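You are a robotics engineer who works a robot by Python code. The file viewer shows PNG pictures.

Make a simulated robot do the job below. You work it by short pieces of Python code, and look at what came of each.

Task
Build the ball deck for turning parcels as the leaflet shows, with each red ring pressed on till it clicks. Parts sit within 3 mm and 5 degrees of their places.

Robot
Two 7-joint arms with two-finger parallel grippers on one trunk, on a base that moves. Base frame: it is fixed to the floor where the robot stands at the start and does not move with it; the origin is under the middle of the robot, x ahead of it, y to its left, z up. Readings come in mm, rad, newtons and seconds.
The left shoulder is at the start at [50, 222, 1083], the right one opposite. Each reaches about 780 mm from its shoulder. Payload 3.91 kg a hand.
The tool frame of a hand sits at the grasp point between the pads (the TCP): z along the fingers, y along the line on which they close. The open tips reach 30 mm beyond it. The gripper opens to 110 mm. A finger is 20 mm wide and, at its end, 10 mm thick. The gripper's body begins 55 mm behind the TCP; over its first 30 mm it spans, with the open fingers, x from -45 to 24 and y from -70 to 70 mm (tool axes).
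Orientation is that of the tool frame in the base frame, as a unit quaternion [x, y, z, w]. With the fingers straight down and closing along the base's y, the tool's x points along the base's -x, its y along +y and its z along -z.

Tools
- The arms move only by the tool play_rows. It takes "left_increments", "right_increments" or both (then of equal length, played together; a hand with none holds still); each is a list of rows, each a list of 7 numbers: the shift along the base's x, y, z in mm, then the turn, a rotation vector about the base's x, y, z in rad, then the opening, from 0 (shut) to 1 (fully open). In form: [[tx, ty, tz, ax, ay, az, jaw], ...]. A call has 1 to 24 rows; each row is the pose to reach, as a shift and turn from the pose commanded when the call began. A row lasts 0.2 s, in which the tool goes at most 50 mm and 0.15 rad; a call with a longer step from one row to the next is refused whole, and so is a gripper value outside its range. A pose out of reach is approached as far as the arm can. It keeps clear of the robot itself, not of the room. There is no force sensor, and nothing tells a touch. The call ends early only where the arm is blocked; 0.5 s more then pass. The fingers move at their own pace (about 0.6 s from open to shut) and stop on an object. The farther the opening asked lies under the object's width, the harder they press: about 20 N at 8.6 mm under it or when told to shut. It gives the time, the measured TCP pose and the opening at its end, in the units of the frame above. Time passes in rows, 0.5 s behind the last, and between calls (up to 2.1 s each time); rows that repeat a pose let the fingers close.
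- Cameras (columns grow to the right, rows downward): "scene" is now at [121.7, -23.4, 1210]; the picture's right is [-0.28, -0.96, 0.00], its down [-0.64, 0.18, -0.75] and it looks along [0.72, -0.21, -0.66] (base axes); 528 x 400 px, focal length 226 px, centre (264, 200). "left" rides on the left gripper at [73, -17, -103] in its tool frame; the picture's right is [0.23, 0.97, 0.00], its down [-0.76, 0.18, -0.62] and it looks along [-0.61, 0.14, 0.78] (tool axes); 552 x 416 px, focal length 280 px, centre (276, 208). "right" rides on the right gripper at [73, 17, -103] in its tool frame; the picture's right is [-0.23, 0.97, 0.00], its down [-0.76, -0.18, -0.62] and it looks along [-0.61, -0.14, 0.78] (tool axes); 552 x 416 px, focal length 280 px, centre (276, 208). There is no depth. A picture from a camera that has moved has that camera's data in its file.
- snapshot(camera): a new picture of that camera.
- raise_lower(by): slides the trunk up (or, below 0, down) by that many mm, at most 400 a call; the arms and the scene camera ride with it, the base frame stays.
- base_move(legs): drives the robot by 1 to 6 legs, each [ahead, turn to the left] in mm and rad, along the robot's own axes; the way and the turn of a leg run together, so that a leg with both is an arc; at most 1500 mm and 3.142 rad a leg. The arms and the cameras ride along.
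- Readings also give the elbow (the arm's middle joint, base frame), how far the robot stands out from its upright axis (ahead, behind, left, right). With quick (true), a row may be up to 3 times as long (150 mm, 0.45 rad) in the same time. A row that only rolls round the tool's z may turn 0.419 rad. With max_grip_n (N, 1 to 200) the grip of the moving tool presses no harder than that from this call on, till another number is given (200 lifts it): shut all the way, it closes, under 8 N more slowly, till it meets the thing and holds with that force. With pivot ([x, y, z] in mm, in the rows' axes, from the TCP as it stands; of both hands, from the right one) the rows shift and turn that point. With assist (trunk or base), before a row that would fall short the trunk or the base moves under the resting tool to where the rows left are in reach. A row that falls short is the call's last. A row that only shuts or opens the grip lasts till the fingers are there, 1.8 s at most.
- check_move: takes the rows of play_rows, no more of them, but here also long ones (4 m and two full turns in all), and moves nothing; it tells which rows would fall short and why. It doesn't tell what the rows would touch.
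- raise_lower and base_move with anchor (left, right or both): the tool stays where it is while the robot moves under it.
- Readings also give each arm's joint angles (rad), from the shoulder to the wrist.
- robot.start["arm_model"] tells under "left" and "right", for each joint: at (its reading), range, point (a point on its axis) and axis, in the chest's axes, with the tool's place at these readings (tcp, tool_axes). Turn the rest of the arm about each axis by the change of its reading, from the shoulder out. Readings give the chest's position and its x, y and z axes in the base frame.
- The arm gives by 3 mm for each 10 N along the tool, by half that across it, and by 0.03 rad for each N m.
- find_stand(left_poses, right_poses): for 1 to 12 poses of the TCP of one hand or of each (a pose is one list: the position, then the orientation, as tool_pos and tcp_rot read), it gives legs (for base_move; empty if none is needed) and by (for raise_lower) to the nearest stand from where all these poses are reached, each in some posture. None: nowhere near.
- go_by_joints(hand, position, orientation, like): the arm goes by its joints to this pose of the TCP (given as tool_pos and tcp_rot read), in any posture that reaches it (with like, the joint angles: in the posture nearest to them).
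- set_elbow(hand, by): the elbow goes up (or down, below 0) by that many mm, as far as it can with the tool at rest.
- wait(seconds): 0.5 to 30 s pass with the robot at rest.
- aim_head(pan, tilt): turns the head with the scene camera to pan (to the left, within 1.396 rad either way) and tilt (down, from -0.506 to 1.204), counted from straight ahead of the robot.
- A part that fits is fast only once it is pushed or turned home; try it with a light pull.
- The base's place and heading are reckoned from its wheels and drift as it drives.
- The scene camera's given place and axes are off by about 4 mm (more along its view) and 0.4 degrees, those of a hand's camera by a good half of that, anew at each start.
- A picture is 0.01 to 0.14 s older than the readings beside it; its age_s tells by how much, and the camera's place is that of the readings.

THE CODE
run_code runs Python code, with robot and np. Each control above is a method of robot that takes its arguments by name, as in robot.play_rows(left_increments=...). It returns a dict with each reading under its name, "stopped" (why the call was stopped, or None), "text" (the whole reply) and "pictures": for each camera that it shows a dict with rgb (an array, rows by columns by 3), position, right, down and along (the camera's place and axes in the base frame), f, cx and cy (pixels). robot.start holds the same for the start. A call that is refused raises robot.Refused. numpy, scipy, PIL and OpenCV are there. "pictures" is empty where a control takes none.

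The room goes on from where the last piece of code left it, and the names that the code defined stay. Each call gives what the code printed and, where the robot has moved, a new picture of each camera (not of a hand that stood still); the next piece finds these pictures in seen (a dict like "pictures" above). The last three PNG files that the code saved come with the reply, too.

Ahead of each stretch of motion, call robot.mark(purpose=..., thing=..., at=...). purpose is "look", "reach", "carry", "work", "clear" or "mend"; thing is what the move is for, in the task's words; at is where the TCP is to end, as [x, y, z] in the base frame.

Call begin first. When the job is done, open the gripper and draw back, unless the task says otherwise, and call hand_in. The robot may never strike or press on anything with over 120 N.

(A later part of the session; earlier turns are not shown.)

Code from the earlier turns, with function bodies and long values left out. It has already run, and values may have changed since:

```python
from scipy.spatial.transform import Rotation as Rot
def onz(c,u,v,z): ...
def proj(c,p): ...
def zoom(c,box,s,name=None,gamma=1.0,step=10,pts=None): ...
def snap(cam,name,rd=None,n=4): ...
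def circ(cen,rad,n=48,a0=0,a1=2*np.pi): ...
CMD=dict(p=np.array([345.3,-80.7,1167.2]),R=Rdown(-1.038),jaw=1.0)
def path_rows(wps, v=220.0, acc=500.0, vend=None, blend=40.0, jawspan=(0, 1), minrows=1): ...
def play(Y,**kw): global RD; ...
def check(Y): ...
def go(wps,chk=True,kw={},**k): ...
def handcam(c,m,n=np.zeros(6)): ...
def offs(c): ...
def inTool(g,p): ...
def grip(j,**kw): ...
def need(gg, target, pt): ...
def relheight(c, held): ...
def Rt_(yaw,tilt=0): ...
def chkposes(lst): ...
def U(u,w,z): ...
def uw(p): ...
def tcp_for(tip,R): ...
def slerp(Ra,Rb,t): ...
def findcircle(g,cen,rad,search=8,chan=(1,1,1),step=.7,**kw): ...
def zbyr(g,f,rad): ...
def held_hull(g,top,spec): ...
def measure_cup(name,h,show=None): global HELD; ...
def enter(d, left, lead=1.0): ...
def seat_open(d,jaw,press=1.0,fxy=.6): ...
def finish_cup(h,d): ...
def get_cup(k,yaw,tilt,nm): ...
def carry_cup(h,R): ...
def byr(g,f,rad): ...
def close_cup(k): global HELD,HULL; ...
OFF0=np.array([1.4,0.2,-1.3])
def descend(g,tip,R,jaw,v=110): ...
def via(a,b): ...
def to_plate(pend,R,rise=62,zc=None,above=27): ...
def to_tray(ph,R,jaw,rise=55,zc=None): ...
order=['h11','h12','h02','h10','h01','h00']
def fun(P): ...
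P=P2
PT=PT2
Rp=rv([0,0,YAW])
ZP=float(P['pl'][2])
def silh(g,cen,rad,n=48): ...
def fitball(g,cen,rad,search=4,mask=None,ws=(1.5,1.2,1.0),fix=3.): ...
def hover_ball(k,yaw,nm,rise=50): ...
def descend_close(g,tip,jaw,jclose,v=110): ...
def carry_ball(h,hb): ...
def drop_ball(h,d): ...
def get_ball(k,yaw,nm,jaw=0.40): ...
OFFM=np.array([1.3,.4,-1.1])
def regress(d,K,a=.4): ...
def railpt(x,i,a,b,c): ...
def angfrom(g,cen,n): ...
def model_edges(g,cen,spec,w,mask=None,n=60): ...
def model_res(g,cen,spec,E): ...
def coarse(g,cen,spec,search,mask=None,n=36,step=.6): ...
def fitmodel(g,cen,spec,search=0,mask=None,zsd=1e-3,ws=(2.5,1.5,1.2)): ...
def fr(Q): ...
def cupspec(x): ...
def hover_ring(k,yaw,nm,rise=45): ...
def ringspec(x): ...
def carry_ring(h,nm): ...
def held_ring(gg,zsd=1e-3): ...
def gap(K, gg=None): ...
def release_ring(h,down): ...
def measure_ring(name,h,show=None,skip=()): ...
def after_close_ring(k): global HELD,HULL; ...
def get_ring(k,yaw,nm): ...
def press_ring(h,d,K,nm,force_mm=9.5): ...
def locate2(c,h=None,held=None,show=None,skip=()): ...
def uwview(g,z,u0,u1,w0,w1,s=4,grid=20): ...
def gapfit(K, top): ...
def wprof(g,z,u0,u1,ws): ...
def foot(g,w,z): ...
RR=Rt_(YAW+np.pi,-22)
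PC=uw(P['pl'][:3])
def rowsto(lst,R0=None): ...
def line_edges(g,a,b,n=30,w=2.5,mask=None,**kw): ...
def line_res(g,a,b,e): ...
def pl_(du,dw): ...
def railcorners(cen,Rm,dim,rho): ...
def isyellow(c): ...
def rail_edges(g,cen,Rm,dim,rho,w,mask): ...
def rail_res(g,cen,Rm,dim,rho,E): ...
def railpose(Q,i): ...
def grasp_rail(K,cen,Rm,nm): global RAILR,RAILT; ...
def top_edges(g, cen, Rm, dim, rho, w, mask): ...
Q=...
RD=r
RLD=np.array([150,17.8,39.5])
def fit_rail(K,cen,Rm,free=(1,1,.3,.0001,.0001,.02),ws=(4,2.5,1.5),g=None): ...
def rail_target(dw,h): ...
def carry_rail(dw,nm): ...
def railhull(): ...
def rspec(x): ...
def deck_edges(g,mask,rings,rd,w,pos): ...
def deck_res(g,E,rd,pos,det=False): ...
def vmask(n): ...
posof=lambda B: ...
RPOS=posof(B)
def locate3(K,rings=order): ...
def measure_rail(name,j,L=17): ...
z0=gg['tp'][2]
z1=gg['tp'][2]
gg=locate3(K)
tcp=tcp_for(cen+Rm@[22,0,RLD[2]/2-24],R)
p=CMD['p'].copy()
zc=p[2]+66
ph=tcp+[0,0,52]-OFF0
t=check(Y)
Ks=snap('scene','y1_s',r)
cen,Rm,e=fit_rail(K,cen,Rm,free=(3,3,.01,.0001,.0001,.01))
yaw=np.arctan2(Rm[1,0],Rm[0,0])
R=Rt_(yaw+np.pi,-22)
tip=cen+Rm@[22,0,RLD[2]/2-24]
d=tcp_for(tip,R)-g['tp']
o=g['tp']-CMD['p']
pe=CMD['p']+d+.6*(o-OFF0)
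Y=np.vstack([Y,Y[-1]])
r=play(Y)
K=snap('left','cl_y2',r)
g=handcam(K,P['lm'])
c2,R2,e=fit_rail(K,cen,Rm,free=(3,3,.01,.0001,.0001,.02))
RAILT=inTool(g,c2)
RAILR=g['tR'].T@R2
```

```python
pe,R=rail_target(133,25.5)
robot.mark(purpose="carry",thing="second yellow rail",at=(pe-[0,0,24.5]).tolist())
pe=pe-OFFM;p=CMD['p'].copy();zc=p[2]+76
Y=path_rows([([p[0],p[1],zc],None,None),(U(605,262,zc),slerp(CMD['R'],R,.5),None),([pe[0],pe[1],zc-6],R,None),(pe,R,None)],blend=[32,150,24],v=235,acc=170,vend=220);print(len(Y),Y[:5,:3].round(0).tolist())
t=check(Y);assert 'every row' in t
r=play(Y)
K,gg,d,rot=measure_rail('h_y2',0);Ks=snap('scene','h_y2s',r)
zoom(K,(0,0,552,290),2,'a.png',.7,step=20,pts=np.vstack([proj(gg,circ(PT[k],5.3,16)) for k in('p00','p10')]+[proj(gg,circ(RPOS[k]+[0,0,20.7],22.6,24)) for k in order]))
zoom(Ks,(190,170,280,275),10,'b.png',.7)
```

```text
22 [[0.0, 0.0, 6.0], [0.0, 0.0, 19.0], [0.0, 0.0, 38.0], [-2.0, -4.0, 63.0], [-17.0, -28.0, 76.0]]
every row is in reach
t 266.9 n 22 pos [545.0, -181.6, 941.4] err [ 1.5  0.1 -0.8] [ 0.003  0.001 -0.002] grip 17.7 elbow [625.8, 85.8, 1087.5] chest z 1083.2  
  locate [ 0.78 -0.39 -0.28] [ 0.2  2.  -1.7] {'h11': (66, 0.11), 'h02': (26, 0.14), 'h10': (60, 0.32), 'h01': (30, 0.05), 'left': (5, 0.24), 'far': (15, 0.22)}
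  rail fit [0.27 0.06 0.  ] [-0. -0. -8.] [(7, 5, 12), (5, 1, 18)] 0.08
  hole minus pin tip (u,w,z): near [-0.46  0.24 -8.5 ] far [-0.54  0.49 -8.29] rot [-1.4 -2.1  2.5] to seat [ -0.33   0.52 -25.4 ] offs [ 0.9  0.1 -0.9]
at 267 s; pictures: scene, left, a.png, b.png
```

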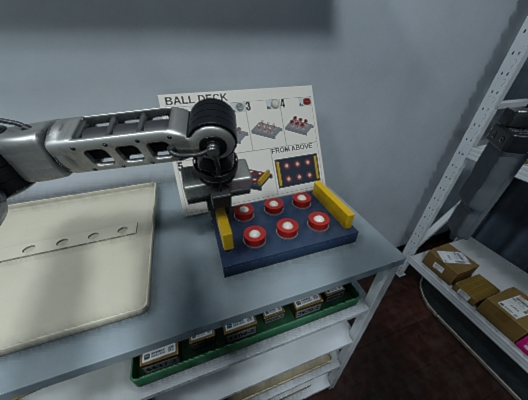

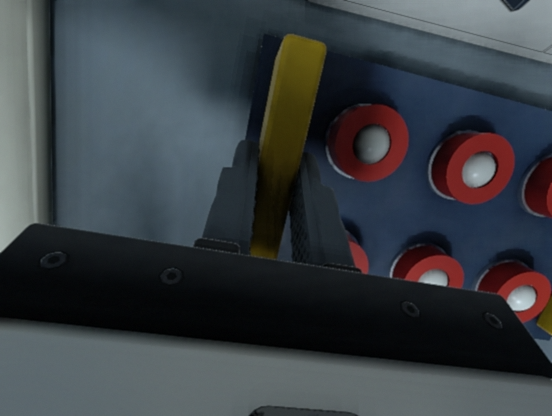

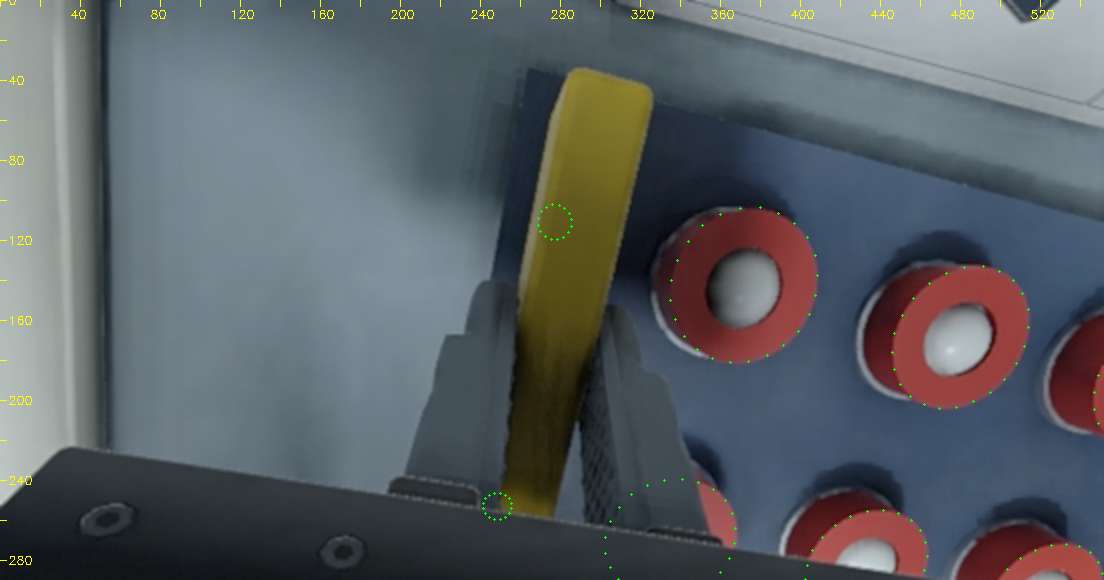

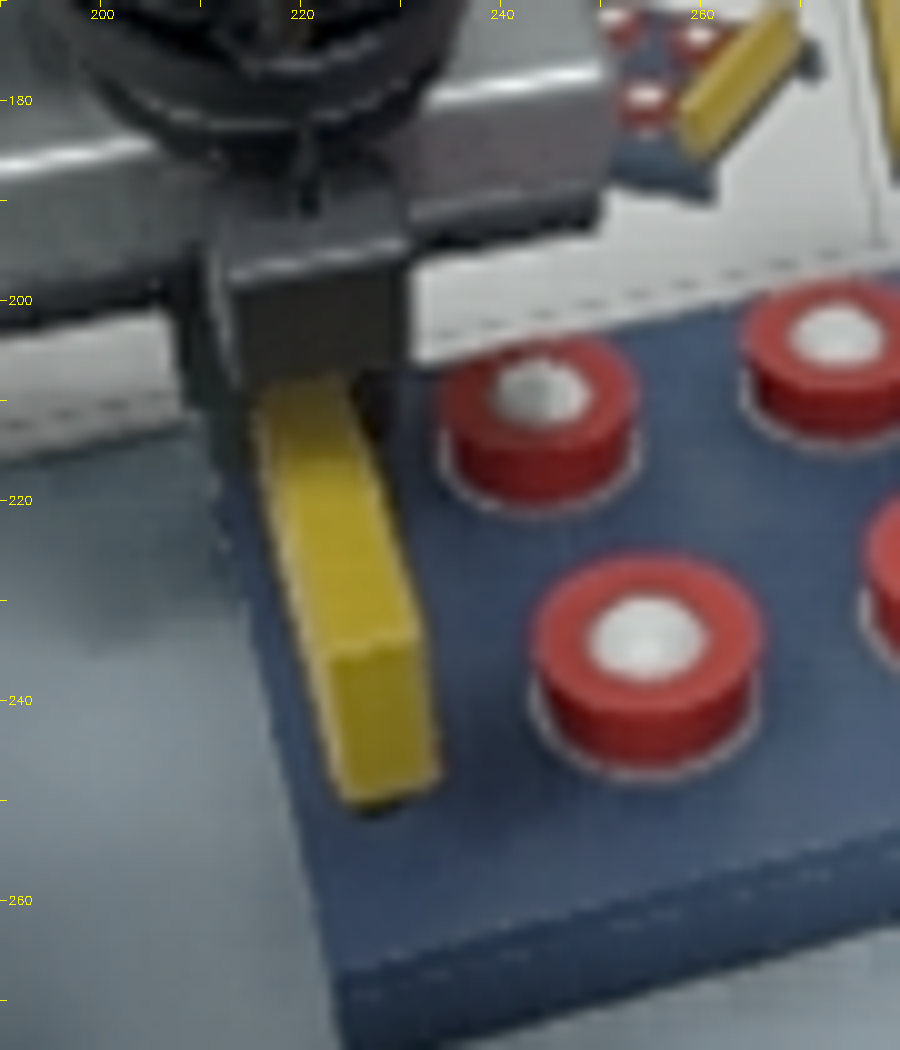

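```python
print(CMD['p'], d)
d2=regress(d,K,.25)
print(d2)
robot.mark(purpose="carry", thing="second yellow rail", at=[float(x) for x in (CMD['p']+[d2[0],d2[1],d[2]+1])])
go([(CMD['p']+[d2[0],d2[1],d[2]+19.5],None,None)],v=25,acc=150,minrows=2)
K,gg,d,rot=measure_rail('i_y2',0)
print(d,rot,offs(K))
```

```text
[ 543.4976 -181.6773  942.1549] [ -0.3337   0.5189 -25.3952]
[ -0.4244   0.4494 -25.3568]
t 267.6 n 2 pos [543.8, -179.4, 935.3] err [ 0.7  1.8 -1. ] [ 0.003  0.001 -0.002] grip 17.7 elbow [625.9, 91.1, 1088.4] chest z 1083.1  
  locate [ 0.56 -0.6  -0.37] [ 1.   0.9 -2.7] {'h11': (65, 0.09), 'h10': (63, 0.29), 'h01': (29, 0.12), 'left': (7, 0.29), 'far': (15, 0.38)}
  rail fit [0.28 0.05 0.  ] [-0.  -0.  -7.9] [(7, 5, 12), (5, 1, 18)] 0.08
  hole minus pin tip (u,w,z): near [ 0.91 -1.53 -3.24] far [ 0.83 -1.2  -3.1 ] rot [-2.3 -1.4  3.2] to seat [  0.32  -1.59 -20.17] offs [ 0.9  1.9 -0.2]
[  0.3169  -1.586  -20.1685] [-0.0027 -0.0004  0.0032] [ 0.8657  1.9438 -0.1837]
at 268 s; pictures: scene, left
```

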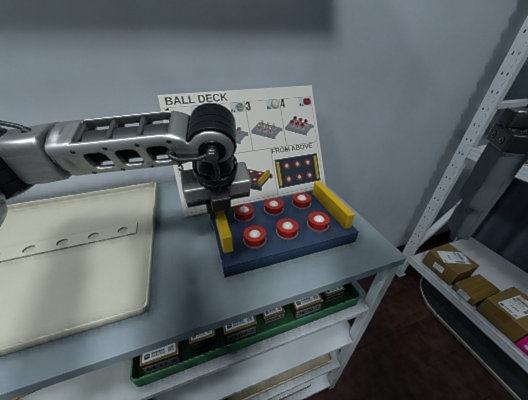

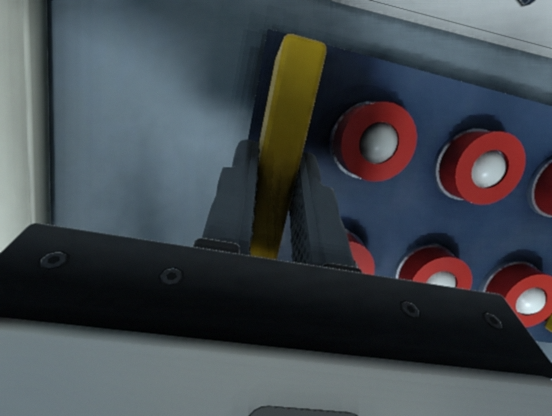

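```python
d2=regress(d,K,.25)
print(d2, offs(K))
```

```text
[  0.2084  -1.2001 -19.9395] [ 0.8657  1.9438 -0.1837]
at 268 s; pictures: none, as the robot has not moved
```

```python
go([(CMD['p']+[d2[0],d2[1],-1.5],None,None)],v=22,acc=150,minrows=2)
K,gg,d,rot=measure_rail('j_y2',0)
print(d,rot,offs(K))
```

```text
t 268.3 n 2 pos [544.8, -181.3, 934.5] err [ 1.5  1.1 -0.3] [ 0.003  0.001 -0.002] grip 17.7 elbow [626.3, 90.5, 1083.6] chest z 1083.1  
  locate [ 0.55 -0.34 -1.04] [ 1.4  0.6 -4.2] {'h11': (64, 0.11), 'h10': (61, 0.22), 'h01': (26, 0.15), 'left': (8, 0.19), 'far': (14, 0.4)}
  rail fit [0.28 0.05 0.  ] [-0.  -0.  -7.9] [(7, 5, 12), (5, 1, 18)] 0.08
  hole minus pin tip (u,w,z): near [-0.67 -0.15 -1.2 ] far [-0.74  0.26 -1.02] rot [-2.6 -1.8  4.2] to seat [ -0.64   0.31 -18.11] offs [ 1.6  1.  -0.1]
[ -0.6382   0.3077 -18.1124] [-0.0031 -0.0007  0.0042] [ 1.6333  0.9575 -0.0665]
at 268 s; pictures: scene
```

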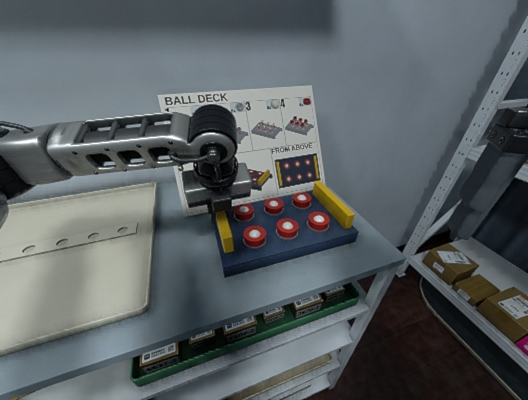

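```python
d2=regress(d,K,.25);print(d2)
go([(CMD['p']+[d2[0],d2[1],-9],None,None)],v=22,acc=150,minrows=2)
K,gg,d,rot=measure_rail('k_y2',0)
print(d,rot,offs(K))
```

```text
[ -0.5549   0.4471 -17.854 ]
t 269.2 n 3 pos [543.7, -181.9, 925.3] err [ 1.   0.1 -0.5] [ 0.003  0.001 -0.004] grip 17.7 elbow [626.9, 86.7, 1082.3] chest z 1083.1  
  locate [ 0.83 -0.11 -0.98] [ 0.8  0.1 -2.3] {'h11': (63, 0.11), 'h10': (64, 0.22), 'left': (8, 0.27), 'far': (13, 0.33)}
  rail fit [0.34 0.05 0.  ] [-0.  -0.  -7.4] [(7, 5, 12), (5, 1, 19)] 0.07
  hole minus pin tip (u,w,z): near [0.03 0.24 8.14] far [-0.04  0.68  8.26] rot [-2.9 -1.2  4.3] to seat [ 0.16  0.43 -8.8 ] offs [ 1.1  0.2 -0.4]
[ 0.161   0.4328 -8.7992] [-0.0032 -0.      0.0043] [ 1.0717  0.1529 -0.4342]
at 269 s; pictures: scene, left
```

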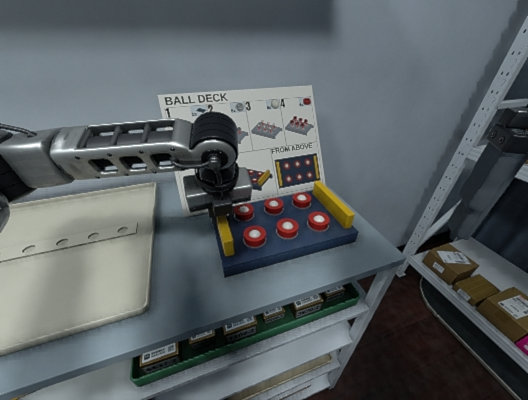

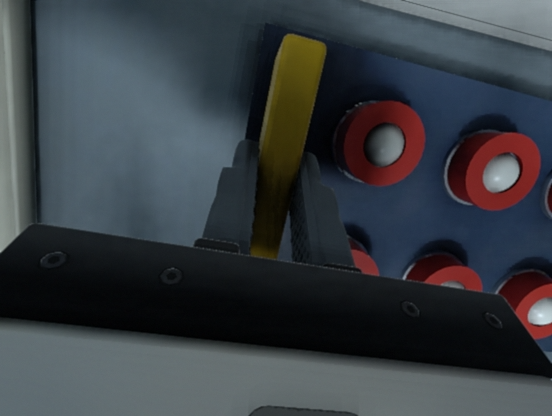

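```python
tgt=CMD['p']+[0,0,d[2]-3]
robot.mark(purpose="work", thing="second yellow rail", at=[float(x) for x in tgt])
go([(tgt,None,None)],v=22,acc=150,minrows=2)
K,gg,d,rot=measure_rail('l_y2',0)
print(d,rot,offs(K))
```

```text
t 270.1 n 3 pos [544.2, -182.0, 915.4] err [ 1.5 -0.   1.4] [ 0.001  0.001 -0.002] grip 17.7 elbow [626.6, 90.8, 1077.2] chest z 1083.3  
  locate [ 0.82 -0.58 -0.65] [ 0.4  0.3 -1.8] {'h11': (55, 0.16), 'h10': (66, 0.31), 'left': (7, 0.26), 'far': (17, 0.35)}
  rail fit [0.33 0.01 0.  ] [-0.  -0.  -6.5] [(7, 5, 12), (5, 1, 19)] 0.07
  hole minus pin tip (u,w,z): near [-0.25  0.36 16.75] far [-0.33  0.65 16.82] rot [-1.  -0.7  2.9] to seat [-0.09  0.57 -0.22] offs [1.3 0.6 2.5]
[-0.0859  0.5745 -0.2166] [-0.0012 -0.0003  0.0029] [1.3456 0.6057 2.4559]
at 270 s; pictures: scene, left
```

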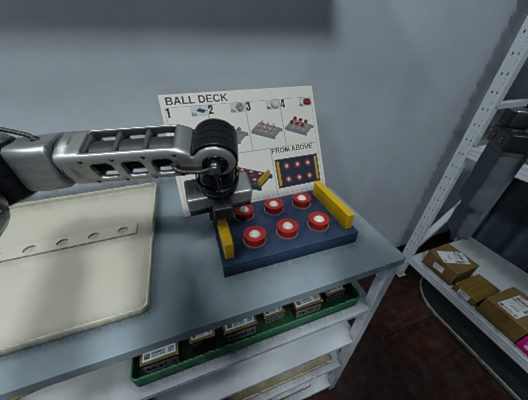

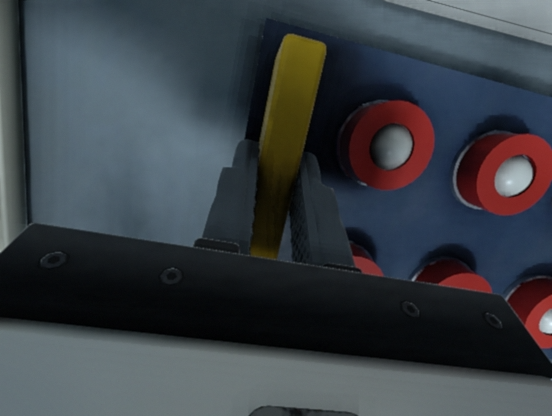

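```python
print(uw(CMD['p']), CMD['jaw'])
```

```text
[571.7891  26.9554 913.9605] 0.0
at 270 s; pictures: none, as the robot has not moved
```

```python
tgt=CMD['p']+[0,0,2.5]
robot.mark(purpose="clear", thing="second yellow rail", at=[float(x) for x in U(500,190,1040)])
Y=path_rows([(tgt,None,None)],v=30,vend=150);Y=np.vstack([Y,Y[-1]]);Y[-1,6]=.26
print(Y)
play(Y)
print(CMD['R'].as_matrix())
```

```text
[[0.   0.   2.5  0.   0.   0.   0.  ]
 [0.   0.   2.5  0.   0.   0.   0.26]]
t 270.9 n 2 pos [543.1, -183.2, 916.6] err [ 0.4 -1.2  0.1] [ 0.001  0.001 -0.002] grip 28.5 elbow [627.2, 90.0, 1078.5] chest z 1083.1  
[[ 0.8632 -0.3606  0.3534]
 [-0.3339 -0.9327 -0.1363]
 [ 0.3788 -0.0003 -0.9255]]
at 271 s; pictures: scene, left
```

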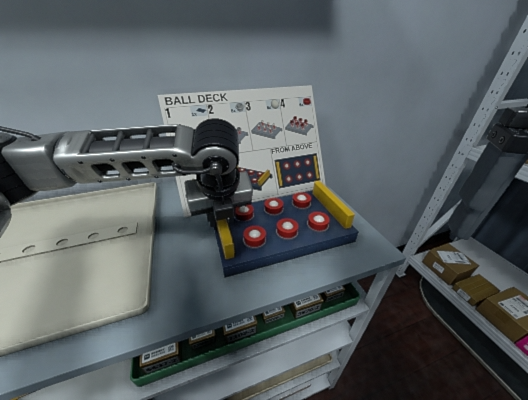

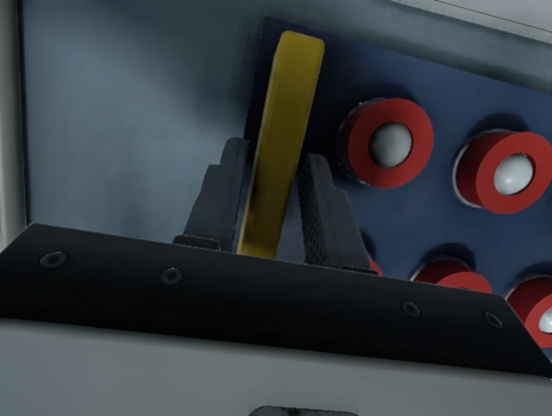

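```python
p0=CMD['p'].copy()
end=U(560,170,1040)
robot.mark(purpose="clear", thing="second yellow rail", at=[float(x) for x in end])
wps=[(p0+[0,0,90],None,None),(end,None,1.0)]
Y=path_rows(wps,v=200,acc=450,blend=28)
print(np.round(Y,2))
print(robot.check_move(left_increments=Y.tolist())['text'])
```

```text
[[  0.     0.    11.2    0.     0.     0.     0.26]
 [  0.     0.    39.04   0.     0.     0.     0.26]
 [  0.73   2.48  77.02   0.     0.     0.     0.27]
 [  9.33  31.46  97.67   0.     0.     0.     0.43]
 [ 19.98  67.36 106.42   0.     0.     0.     0.62]
 [ 30.54 102.95 115.09   0.     0.     0.     0.81]
 [ 37.99 128.04 121.21   0.     0.     0.     0.95]
 [ 40.82 137.6  123.54   0.     0.     0.     1.  ]]
every row is in reach
at 271 s; pictures: scene
```

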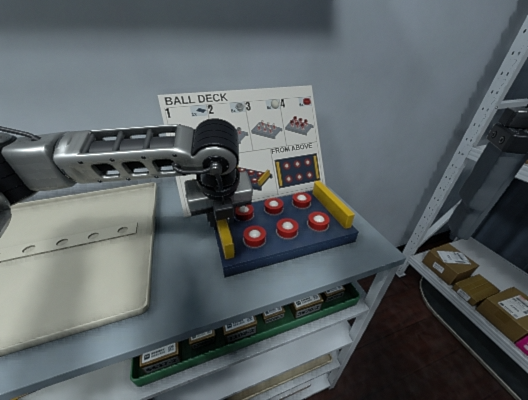

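```python
play(Y)
Ks=snap('scene','final_s',RD)
zoom(Ks,(195,165,375,285),6,'b.png',.8)
Kl=snap('left','final_l',RD)
zoom(Ks,(155,80,330,205),6,'a.png',.9)
```

```text
t 272.9 n 8 pos [583.8, -40.9, 1036.9] err [ 0.3  3.5 -3.1] [ 0.001 -0.001 -0.004] grip 109.5 elbow [622.4, 233.2, 1107.4] chest z 1081.1
at 273 s; pictures: scene, left, b.png, a.png
```

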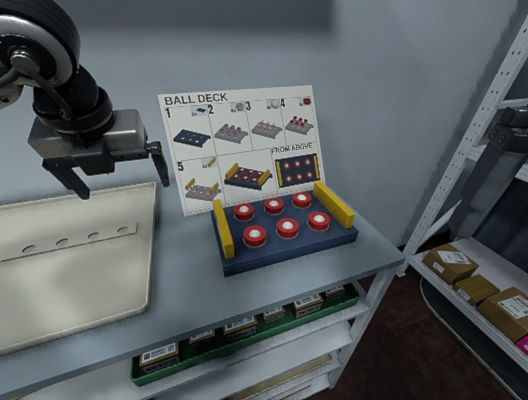

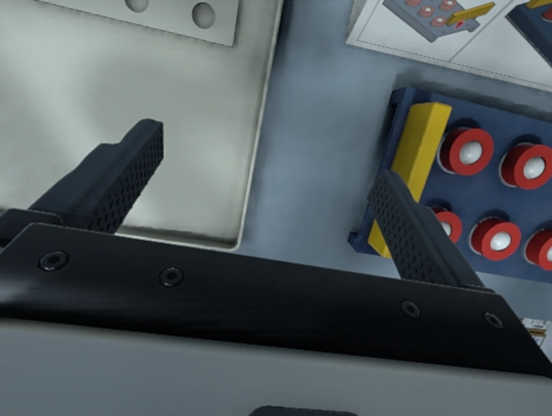

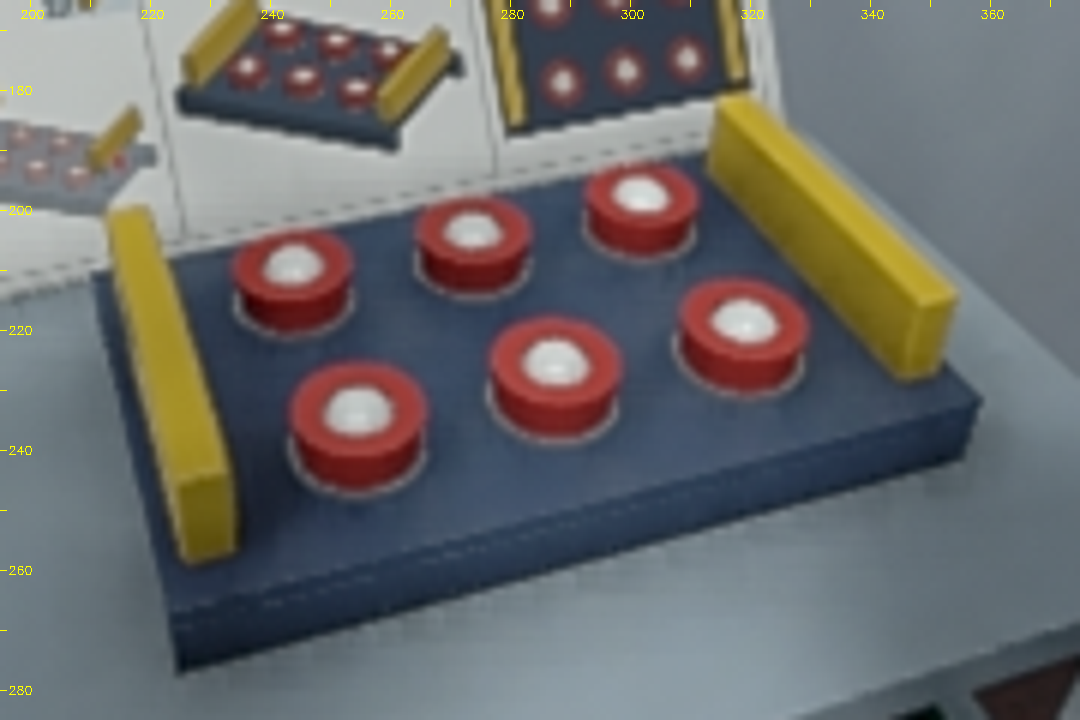

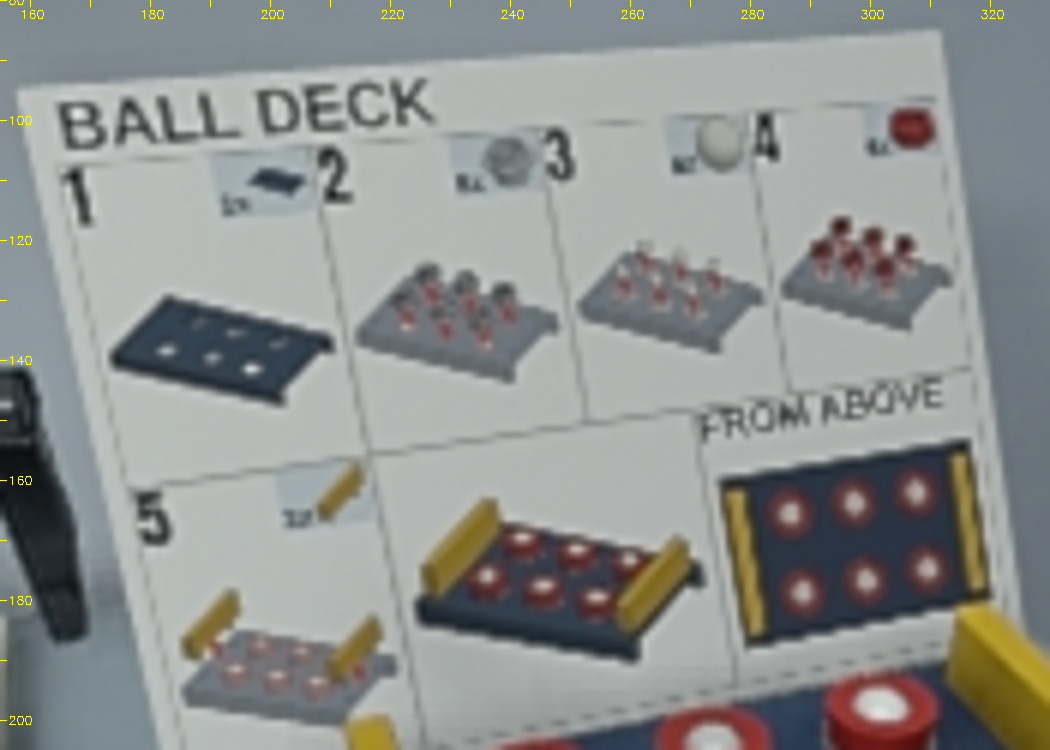

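```python
zoom(Kl,(335,70,552,290),4,'c.png',.7)
```

```text
at 273 s; pictures: c.png
```

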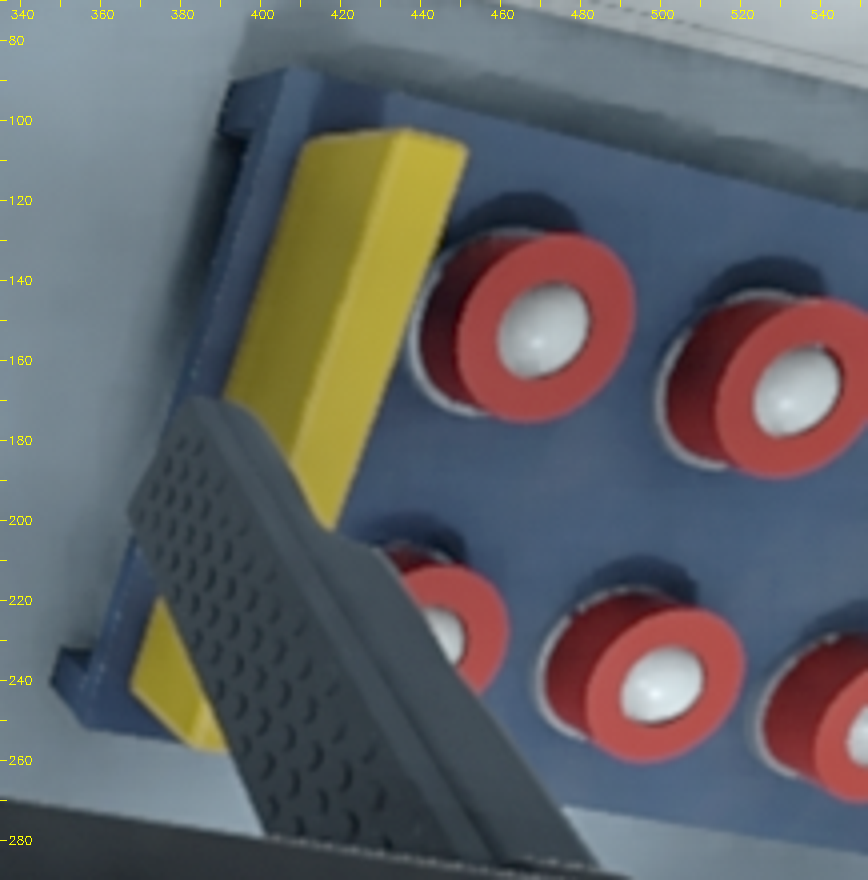

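Request:
hand_in()

```text
Handed in.
```

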